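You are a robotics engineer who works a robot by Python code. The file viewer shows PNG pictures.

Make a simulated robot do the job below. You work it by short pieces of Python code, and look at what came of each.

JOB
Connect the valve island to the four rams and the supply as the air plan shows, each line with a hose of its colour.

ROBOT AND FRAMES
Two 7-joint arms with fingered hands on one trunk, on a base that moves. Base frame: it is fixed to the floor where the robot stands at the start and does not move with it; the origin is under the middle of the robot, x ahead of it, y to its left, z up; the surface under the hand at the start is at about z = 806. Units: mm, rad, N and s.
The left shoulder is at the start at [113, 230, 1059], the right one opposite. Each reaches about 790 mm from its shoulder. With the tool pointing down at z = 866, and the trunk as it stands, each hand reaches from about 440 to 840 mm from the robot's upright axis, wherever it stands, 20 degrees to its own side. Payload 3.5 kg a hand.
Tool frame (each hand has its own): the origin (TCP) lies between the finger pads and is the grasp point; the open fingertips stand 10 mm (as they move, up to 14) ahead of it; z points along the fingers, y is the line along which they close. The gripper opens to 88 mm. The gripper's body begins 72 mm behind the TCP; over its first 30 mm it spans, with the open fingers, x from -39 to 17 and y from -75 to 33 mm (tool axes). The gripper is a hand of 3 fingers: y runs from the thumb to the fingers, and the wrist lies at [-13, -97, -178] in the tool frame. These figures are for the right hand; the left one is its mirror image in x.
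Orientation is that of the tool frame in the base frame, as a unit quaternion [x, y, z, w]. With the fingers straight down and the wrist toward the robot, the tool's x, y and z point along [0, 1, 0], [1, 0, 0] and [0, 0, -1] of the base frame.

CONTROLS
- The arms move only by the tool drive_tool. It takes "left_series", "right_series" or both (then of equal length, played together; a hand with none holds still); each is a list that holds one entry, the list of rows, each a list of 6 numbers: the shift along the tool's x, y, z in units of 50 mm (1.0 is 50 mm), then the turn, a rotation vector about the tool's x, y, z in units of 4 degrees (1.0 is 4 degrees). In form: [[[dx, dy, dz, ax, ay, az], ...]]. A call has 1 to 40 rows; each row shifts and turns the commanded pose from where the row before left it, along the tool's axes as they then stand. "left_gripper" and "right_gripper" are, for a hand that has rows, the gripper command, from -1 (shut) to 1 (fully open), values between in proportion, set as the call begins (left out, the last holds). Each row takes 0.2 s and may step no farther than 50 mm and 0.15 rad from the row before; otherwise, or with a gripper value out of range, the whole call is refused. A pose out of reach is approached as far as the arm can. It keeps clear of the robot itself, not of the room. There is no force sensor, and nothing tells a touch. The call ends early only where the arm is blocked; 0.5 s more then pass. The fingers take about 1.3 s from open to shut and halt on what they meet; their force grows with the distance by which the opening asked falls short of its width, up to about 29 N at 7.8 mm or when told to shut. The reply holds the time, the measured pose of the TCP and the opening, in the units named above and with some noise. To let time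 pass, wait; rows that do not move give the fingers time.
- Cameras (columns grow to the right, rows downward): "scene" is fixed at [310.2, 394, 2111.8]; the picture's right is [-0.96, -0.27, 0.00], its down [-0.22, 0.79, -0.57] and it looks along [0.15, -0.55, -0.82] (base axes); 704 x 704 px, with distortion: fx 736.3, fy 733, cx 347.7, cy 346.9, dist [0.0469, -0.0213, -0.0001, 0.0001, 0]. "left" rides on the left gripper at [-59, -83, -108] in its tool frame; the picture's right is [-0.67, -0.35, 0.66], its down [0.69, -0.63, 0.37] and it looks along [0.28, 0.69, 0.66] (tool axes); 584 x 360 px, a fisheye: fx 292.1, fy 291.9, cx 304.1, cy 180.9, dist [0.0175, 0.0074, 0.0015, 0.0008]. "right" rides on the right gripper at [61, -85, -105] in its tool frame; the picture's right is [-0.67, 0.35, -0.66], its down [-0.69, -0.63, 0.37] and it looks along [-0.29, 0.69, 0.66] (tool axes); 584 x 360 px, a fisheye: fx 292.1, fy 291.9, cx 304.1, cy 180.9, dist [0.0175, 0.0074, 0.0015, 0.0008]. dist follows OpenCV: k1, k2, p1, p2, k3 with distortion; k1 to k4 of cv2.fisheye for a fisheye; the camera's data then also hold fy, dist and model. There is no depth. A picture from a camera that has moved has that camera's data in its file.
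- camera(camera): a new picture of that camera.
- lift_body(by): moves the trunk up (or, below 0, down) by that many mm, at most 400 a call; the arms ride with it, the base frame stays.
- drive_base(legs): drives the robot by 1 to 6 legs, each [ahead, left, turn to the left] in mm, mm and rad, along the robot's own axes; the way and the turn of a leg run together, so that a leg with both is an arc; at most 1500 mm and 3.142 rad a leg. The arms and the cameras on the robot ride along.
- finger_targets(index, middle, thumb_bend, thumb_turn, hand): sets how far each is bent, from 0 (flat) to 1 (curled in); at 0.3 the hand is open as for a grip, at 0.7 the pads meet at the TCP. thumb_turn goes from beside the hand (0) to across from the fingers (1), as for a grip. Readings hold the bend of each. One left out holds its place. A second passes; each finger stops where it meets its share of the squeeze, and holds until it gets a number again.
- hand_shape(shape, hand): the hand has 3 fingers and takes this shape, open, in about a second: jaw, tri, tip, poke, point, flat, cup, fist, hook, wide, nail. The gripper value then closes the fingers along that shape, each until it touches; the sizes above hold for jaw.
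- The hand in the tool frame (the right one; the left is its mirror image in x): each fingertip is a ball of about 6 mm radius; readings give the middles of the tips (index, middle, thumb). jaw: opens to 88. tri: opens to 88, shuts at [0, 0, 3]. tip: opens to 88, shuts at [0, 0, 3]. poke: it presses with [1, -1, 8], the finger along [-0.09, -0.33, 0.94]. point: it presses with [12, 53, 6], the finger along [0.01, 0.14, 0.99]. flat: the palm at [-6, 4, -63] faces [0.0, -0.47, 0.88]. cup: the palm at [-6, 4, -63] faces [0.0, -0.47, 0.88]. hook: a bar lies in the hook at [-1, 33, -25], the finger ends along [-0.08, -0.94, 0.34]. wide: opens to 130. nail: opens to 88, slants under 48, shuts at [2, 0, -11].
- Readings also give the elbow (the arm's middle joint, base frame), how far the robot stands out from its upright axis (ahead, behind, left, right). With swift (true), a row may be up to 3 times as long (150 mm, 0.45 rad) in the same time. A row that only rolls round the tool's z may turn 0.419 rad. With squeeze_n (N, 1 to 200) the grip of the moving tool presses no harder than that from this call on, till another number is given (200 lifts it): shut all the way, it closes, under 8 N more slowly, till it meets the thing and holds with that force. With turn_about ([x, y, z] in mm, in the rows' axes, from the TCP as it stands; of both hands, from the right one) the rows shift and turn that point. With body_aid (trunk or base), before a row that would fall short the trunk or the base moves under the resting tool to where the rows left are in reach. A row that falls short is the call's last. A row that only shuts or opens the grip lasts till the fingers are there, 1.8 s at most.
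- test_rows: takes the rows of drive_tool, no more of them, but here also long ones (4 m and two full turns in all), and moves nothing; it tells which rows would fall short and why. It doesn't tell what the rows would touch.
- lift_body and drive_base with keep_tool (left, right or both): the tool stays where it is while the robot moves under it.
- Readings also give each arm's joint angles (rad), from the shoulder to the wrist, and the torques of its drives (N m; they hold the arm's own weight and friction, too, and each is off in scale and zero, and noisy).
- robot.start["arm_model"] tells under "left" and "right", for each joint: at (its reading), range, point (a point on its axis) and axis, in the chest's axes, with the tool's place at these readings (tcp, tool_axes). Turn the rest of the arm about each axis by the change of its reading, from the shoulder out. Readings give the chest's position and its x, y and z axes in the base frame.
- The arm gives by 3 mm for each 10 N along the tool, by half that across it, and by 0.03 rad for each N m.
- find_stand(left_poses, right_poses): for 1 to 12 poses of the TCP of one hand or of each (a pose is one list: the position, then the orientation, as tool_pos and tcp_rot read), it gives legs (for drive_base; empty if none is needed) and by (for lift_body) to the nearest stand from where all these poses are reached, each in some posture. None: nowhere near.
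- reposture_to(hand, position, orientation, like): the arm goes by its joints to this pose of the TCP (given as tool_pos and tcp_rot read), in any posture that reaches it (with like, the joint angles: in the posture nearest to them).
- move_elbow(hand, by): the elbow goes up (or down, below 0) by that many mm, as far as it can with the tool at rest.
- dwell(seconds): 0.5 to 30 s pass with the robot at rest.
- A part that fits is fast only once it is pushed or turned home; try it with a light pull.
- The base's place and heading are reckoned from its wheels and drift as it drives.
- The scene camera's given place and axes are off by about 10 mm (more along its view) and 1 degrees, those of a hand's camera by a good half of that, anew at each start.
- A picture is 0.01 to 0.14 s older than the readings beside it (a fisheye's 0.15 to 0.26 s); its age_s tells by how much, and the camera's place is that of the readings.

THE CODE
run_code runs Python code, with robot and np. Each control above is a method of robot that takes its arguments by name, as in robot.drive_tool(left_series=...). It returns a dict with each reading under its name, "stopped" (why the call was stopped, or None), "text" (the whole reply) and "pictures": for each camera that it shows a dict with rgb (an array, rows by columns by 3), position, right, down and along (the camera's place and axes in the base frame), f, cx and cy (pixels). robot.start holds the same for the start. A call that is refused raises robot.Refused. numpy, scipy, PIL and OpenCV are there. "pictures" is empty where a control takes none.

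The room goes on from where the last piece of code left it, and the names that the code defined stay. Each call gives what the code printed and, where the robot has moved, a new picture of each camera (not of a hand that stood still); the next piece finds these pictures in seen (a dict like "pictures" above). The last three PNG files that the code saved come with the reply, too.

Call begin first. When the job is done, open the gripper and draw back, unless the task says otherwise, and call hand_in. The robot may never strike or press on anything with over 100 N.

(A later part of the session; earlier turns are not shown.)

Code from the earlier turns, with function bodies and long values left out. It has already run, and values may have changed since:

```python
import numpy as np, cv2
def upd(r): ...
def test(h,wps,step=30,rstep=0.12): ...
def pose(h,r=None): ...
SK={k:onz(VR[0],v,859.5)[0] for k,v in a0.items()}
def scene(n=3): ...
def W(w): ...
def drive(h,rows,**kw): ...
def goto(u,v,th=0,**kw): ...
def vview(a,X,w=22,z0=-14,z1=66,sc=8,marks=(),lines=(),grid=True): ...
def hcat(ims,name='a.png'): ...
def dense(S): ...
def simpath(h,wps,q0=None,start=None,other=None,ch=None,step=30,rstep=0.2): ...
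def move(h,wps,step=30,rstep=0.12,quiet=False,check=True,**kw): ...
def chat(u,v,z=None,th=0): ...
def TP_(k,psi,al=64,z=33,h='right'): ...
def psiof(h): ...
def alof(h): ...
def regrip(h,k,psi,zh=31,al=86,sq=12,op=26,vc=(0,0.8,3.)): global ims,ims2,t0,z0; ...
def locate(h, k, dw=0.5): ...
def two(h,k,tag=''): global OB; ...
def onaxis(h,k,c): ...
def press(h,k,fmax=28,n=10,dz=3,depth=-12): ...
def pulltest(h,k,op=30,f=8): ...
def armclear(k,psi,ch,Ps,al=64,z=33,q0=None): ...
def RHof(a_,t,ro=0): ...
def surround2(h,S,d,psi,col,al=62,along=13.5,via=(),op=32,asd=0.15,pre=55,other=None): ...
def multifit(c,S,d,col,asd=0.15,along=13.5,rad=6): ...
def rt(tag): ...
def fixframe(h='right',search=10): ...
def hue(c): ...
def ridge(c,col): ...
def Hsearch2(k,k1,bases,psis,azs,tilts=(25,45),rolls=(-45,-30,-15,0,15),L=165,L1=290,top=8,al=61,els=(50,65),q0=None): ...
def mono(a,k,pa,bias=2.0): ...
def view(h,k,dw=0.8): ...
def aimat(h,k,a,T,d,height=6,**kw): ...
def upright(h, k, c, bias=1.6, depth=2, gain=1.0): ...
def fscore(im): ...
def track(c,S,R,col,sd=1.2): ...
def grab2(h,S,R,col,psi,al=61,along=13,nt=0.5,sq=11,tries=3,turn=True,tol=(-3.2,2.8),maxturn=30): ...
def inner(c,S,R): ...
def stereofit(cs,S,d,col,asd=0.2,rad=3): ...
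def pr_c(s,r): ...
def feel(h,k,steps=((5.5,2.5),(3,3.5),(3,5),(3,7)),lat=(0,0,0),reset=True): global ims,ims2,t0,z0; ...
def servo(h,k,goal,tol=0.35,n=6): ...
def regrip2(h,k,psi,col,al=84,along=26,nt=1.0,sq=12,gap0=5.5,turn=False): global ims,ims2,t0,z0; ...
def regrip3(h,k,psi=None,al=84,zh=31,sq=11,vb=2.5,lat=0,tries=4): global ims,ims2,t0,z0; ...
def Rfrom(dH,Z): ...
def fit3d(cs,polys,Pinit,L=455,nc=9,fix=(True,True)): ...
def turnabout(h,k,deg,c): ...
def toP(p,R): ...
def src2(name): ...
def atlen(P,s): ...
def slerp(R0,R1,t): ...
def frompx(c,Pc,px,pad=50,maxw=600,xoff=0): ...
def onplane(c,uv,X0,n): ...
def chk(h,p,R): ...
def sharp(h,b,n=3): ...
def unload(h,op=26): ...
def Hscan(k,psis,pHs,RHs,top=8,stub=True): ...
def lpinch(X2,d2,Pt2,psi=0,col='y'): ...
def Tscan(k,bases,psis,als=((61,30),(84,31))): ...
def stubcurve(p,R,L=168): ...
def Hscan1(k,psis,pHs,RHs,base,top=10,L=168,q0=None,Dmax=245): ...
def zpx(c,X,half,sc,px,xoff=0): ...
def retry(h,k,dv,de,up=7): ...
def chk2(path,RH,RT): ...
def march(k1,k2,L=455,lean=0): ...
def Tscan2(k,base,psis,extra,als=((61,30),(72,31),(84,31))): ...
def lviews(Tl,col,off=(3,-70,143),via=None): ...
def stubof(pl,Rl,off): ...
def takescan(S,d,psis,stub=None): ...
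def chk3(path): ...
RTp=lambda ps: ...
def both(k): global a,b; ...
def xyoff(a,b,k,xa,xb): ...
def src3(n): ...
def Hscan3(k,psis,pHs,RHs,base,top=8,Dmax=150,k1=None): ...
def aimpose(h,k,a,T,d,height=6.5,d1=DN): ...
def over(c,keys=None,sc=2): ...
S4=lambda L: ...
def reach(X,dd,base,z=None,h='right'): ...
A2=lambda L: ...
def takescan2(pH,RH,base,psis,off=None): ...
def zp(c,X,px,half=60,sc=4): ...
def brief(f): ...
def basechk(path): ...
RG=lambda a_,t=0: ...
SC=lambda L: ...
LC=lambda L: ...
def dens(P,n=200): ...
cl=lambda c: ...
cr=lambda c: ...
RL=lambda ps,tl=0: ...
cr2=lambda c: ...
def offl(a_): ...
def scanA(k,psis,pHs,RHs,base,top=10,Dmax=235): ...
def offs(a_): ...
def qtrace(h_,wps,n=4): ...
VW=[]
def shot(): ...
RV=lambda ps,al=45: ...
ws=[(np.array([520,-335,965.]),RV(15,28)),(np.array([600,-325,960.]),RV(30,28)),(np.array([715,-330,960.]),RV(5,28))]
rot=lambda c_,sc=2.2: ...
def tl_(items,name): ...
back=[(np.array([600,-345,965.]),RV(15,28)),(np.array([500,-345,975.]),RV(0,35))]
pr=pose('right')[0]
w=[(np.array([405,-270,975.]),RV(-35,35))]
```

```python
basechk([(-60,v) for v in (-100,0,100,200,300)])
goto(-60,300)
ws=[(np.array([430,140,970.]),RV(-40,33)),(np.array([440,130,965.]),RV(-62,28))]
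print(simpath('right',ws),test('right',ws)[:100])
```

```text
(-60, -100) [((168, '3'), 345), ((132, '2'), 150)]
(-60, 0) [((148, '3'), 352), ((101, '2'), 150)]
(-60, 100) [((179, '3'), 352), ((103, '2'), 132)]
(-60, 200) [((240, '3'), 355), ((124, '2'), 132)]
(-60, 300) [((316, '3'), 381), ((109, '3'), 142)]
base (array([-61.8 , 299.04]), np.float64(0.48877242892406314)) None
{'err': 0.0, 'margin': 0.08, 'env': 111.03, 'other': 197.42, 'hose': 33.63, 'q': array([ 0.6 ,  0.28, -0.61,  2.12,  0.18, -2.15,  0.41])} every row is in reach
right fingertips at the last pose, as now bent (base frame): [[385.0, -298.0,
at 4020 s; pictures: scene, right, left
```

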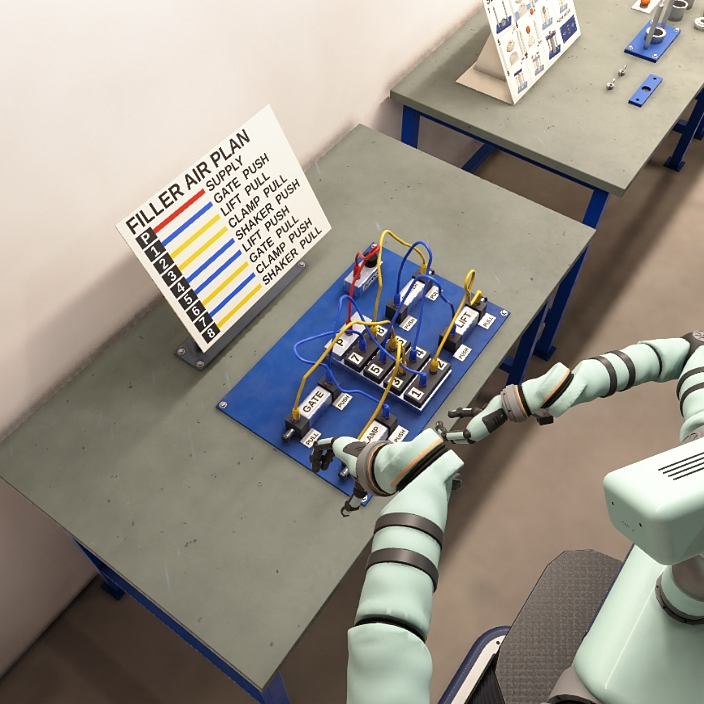

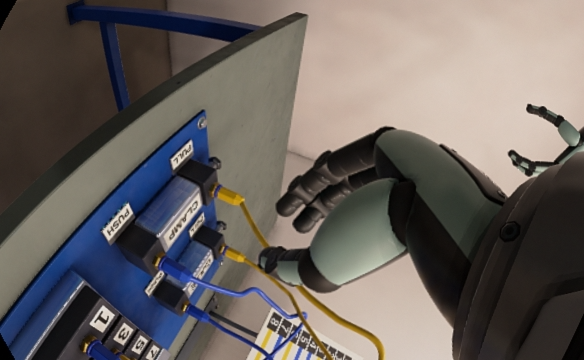

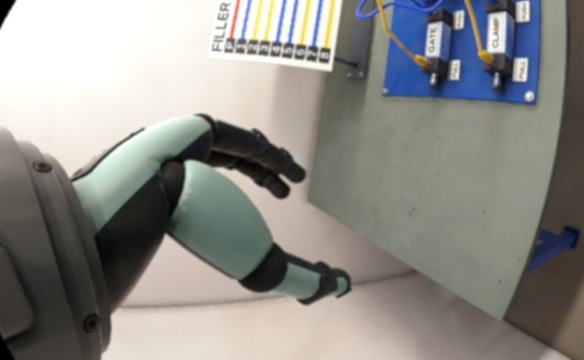

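```python
goto(-110,300,keep_tool='right')
ws=[(np.array([410,150,965.]),RV(-40,30)),(np.array([415,150,965.]),RV(-65,28))]
print(simpath('right',ws),test('right',ws)[:100])
for w in ws:
    move('right',[w],step=14); shot()
for i,c_ in enumerate(VW[-2:]): hcat([rot(c_,2)],'abc'[i]+'.png')
```

```text
base (array([-103.94,  300.82]), np.float64(-0.3133684842590901)) None
{'err': 0.0, 'margin': 0.23, 'env': 121.02, 'other': 185.25, 'hose': 59.21, 'q': array([ 0.65,  0.17, -0.58,  1.95,  0.08, -2.09,  0.38])} every row is in reach
right fingertips at the last pose, as now bent (base frame): [[369.0, -274.0, 
right at [411.98 149.51 965.7 ] err [ 1.98 -0.49  0.7 ] rot 0.3 w 21.0 margin 0.30
right at [414.16 151.38 964.4 ] err [-0.84  1.38 -0.6 ] rot 0.4 w 21.0 margin 0.54
at 4030 s; pictures: scene, right, left, a.png, b.png
```

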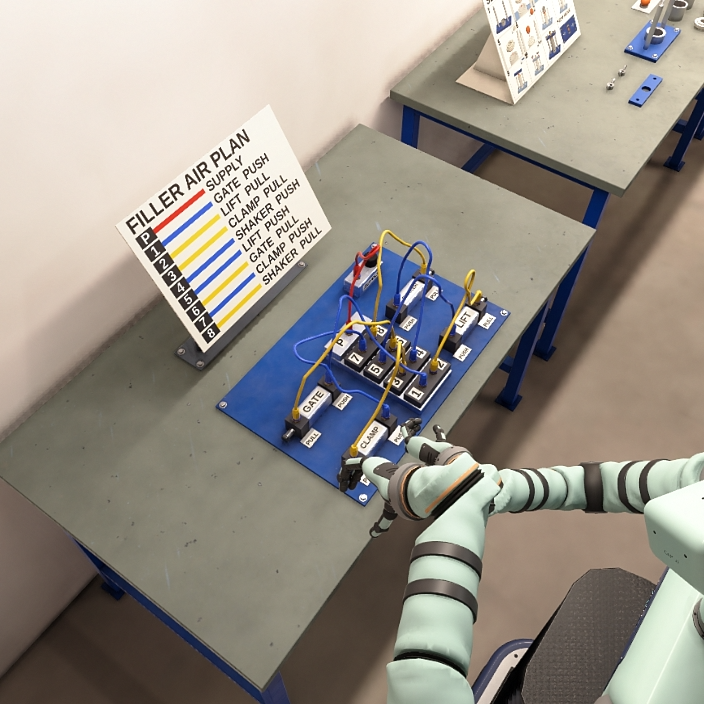

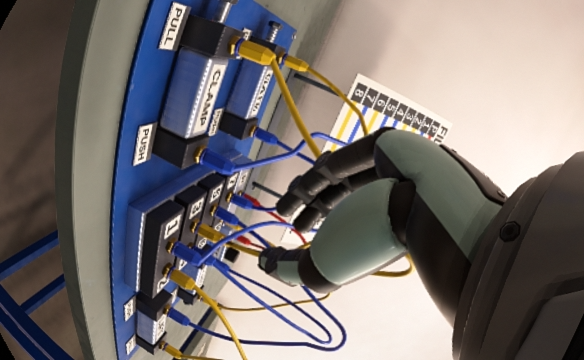

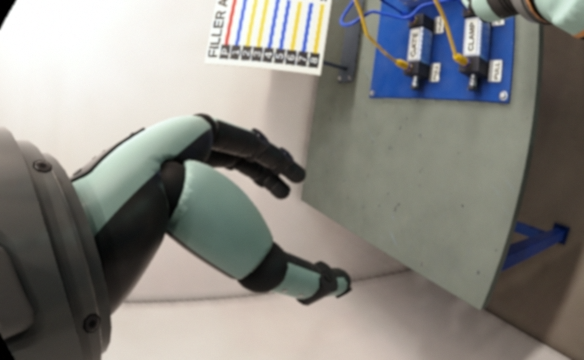

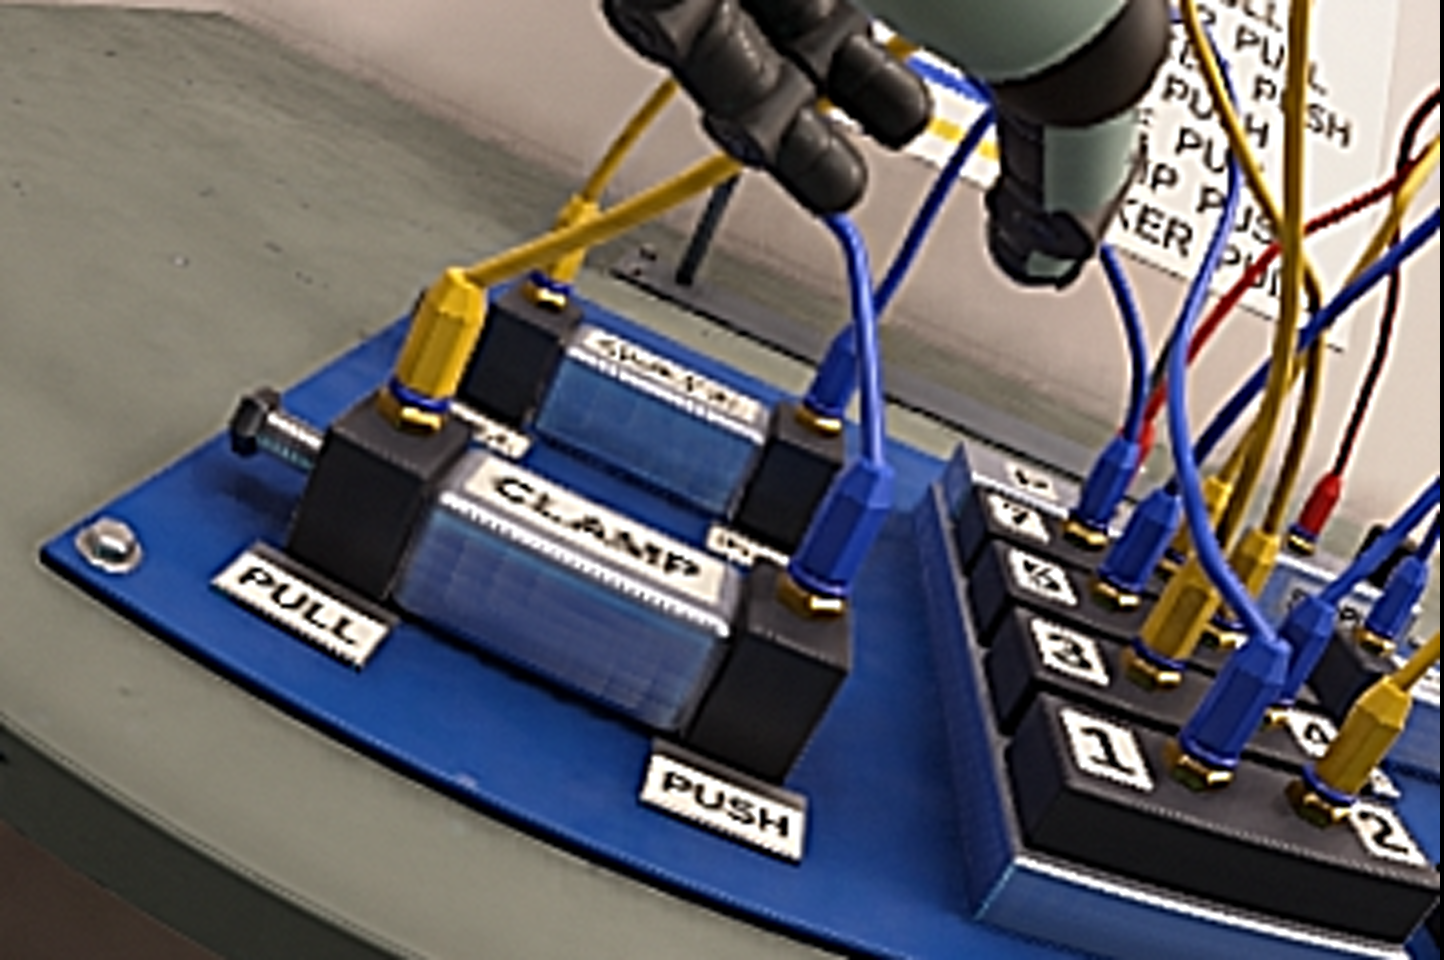

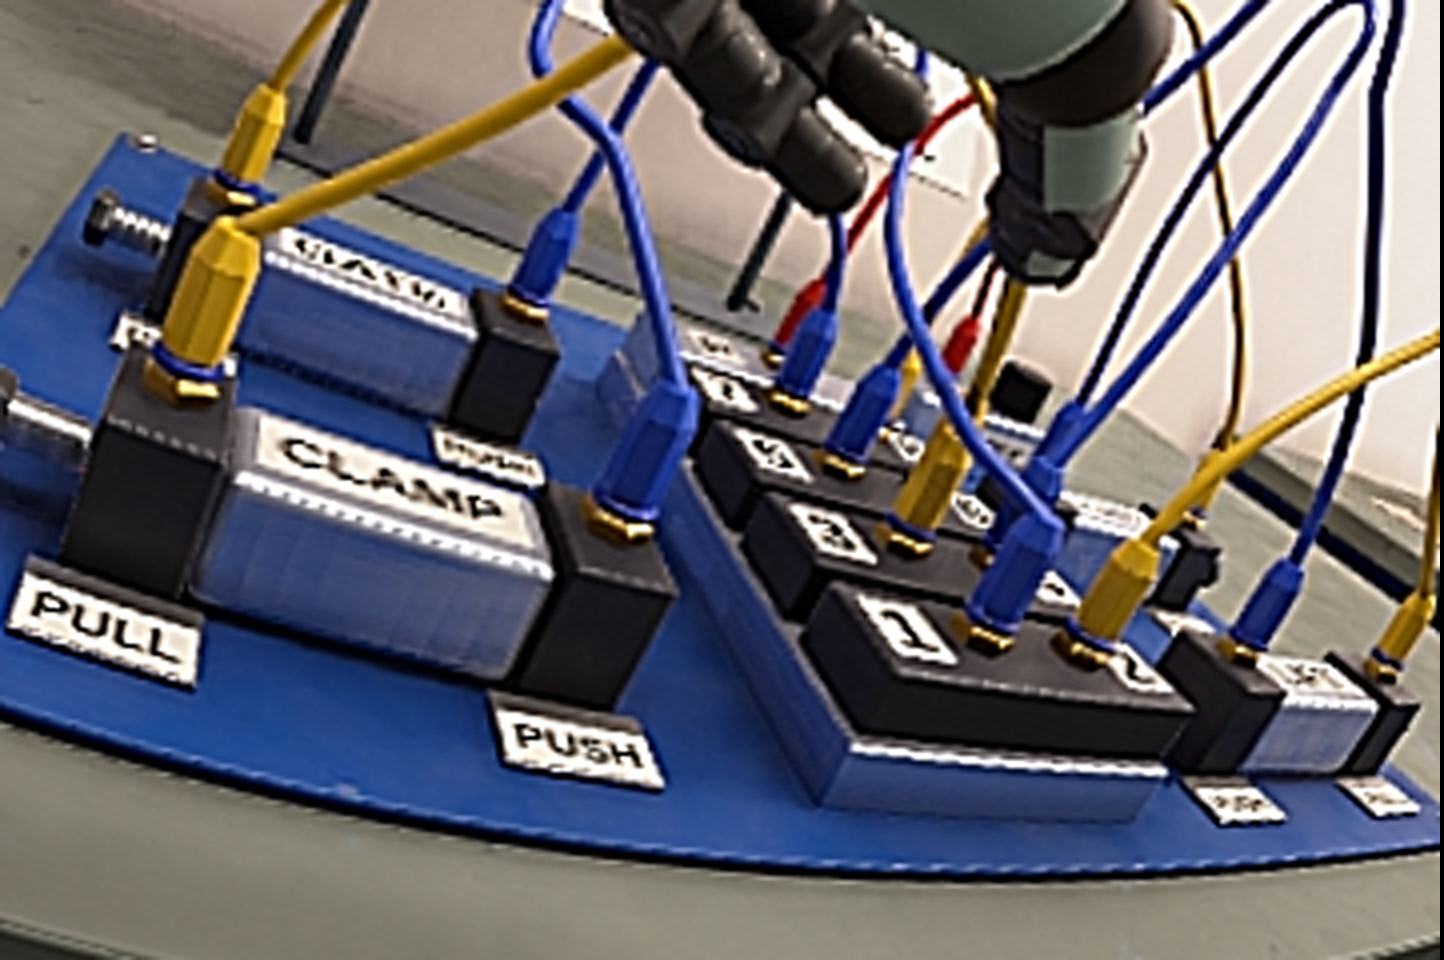

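```python
tl_([('Cl',4),('Cs',4),('Gl',4),('Gs',4),('1',4),('3',4),('5',4),('7',3)],'a.png')
goto(-220,300)
drive('right',[[0]*6]*3,grip=1,squeeze_n=200); drive('left',[[0]*6]*3,grip=1,squeeze_n=200)
upd(robot.dwell(seconds=5)); s=scene(4)
hcat([cv2.resize(np.clip(s['rgb'][95:515,105:525],0,255).astype(np.uint8),None,fx=3,fy=3,interpolation=cv2.INTER_CUBIC)],'b.png')
print(pose('left')[0], pose('right')[0])
```

```text
base (array([-222.33,  299.75]), np.float64(0.08770197233248654)) None
[ 242.45  432.35 1214.1 ] [299.05 151.53 964.4 ]
at 4045 s; pictures: scene, right, left, a.png, b.png
```

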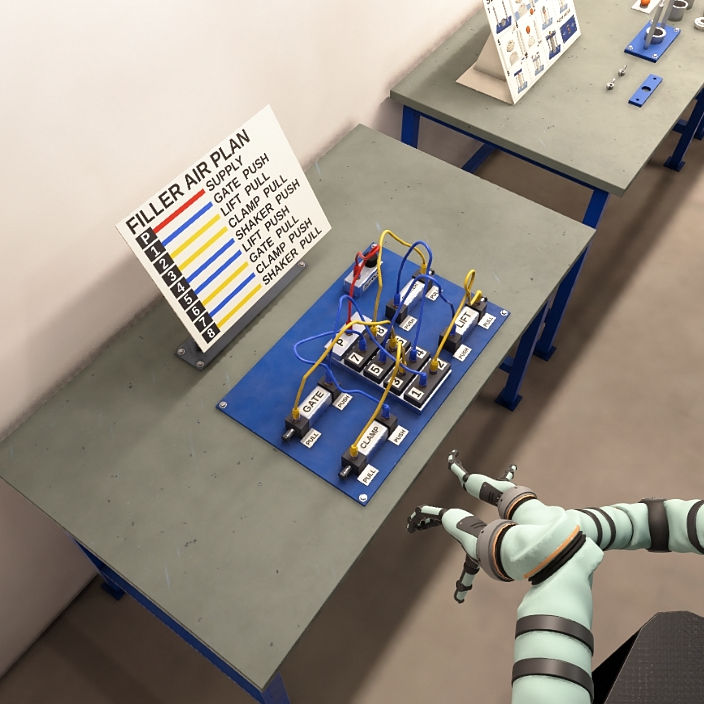

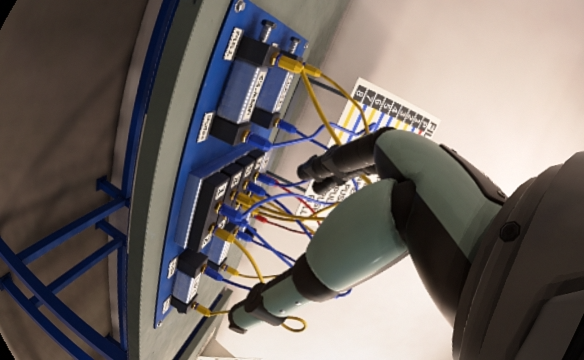

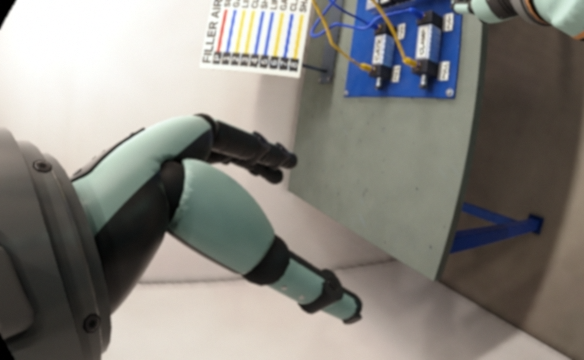

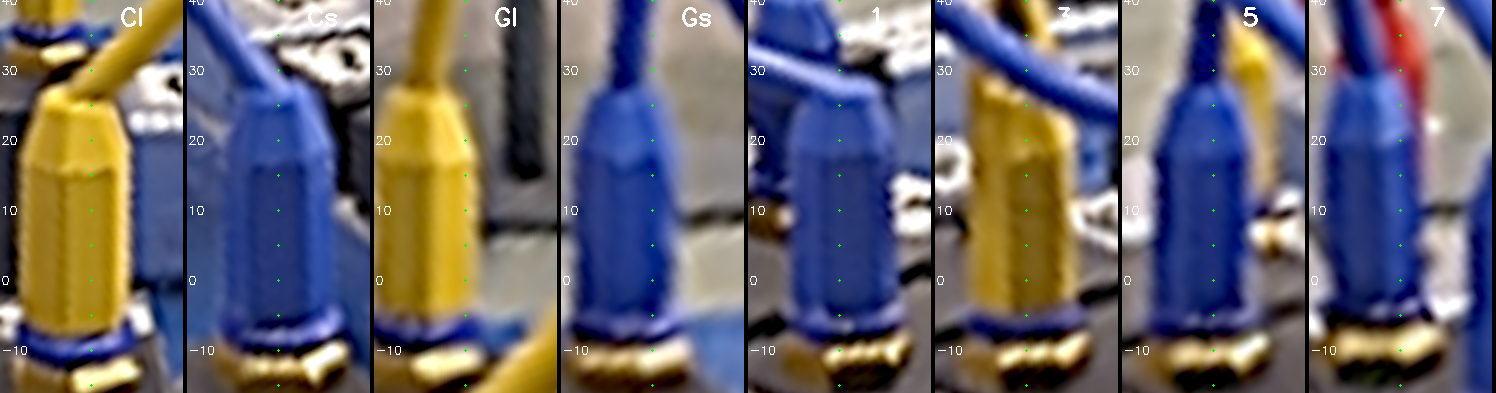

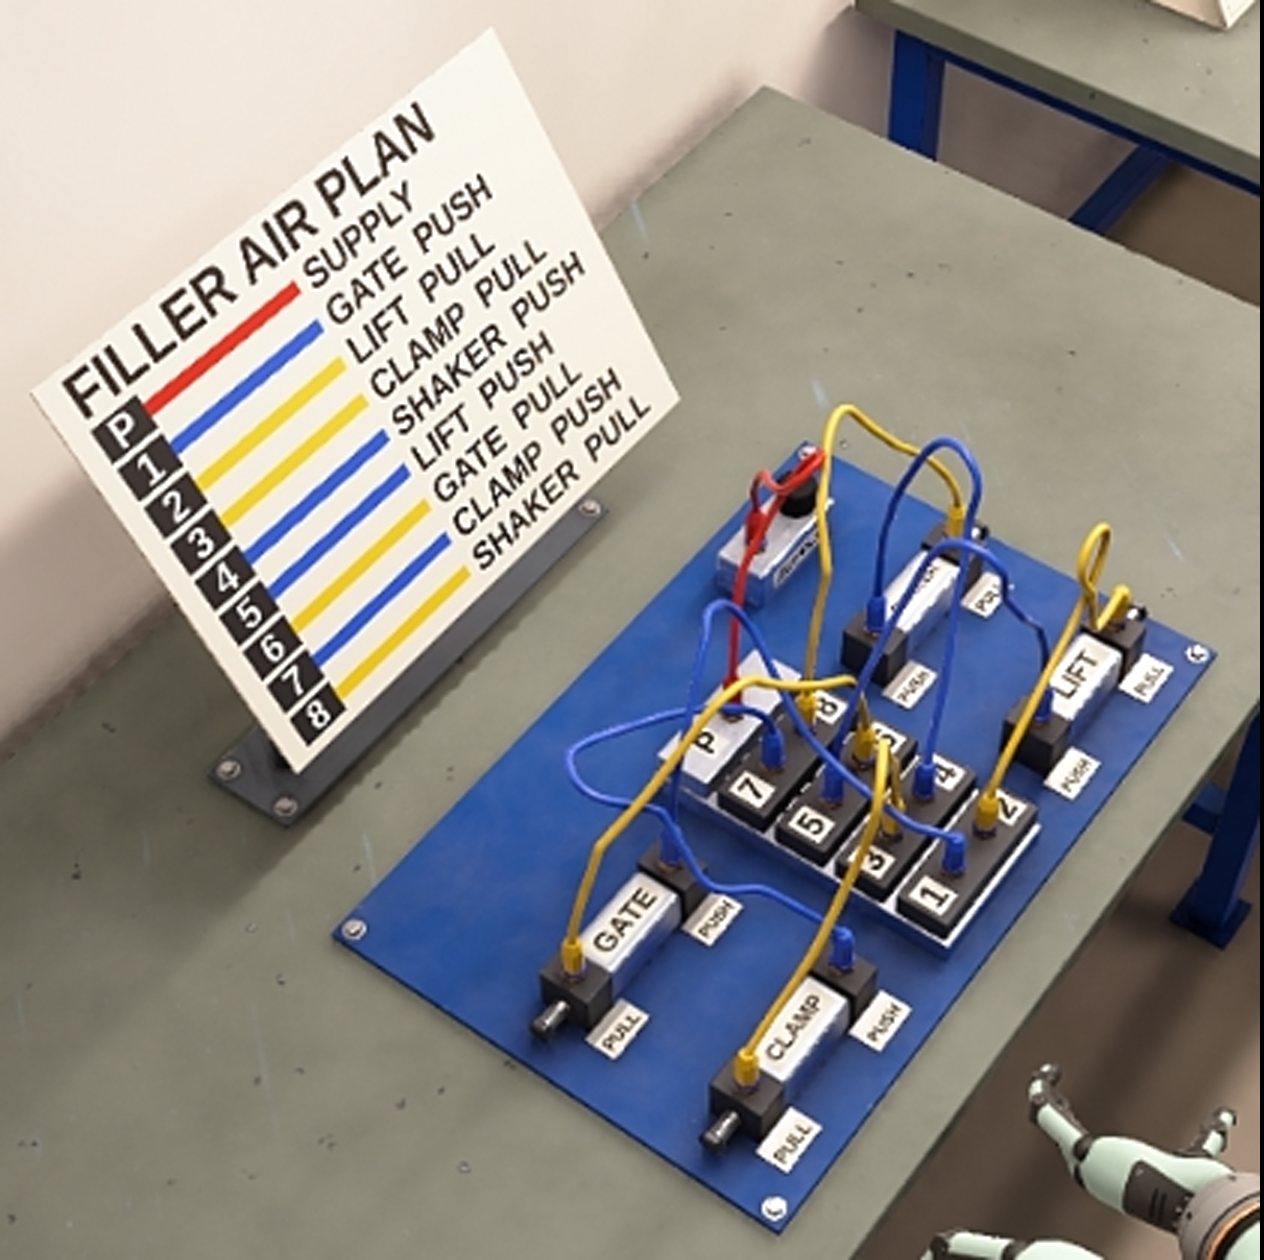

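Request:
hand_in()

```text
Handed in.
```

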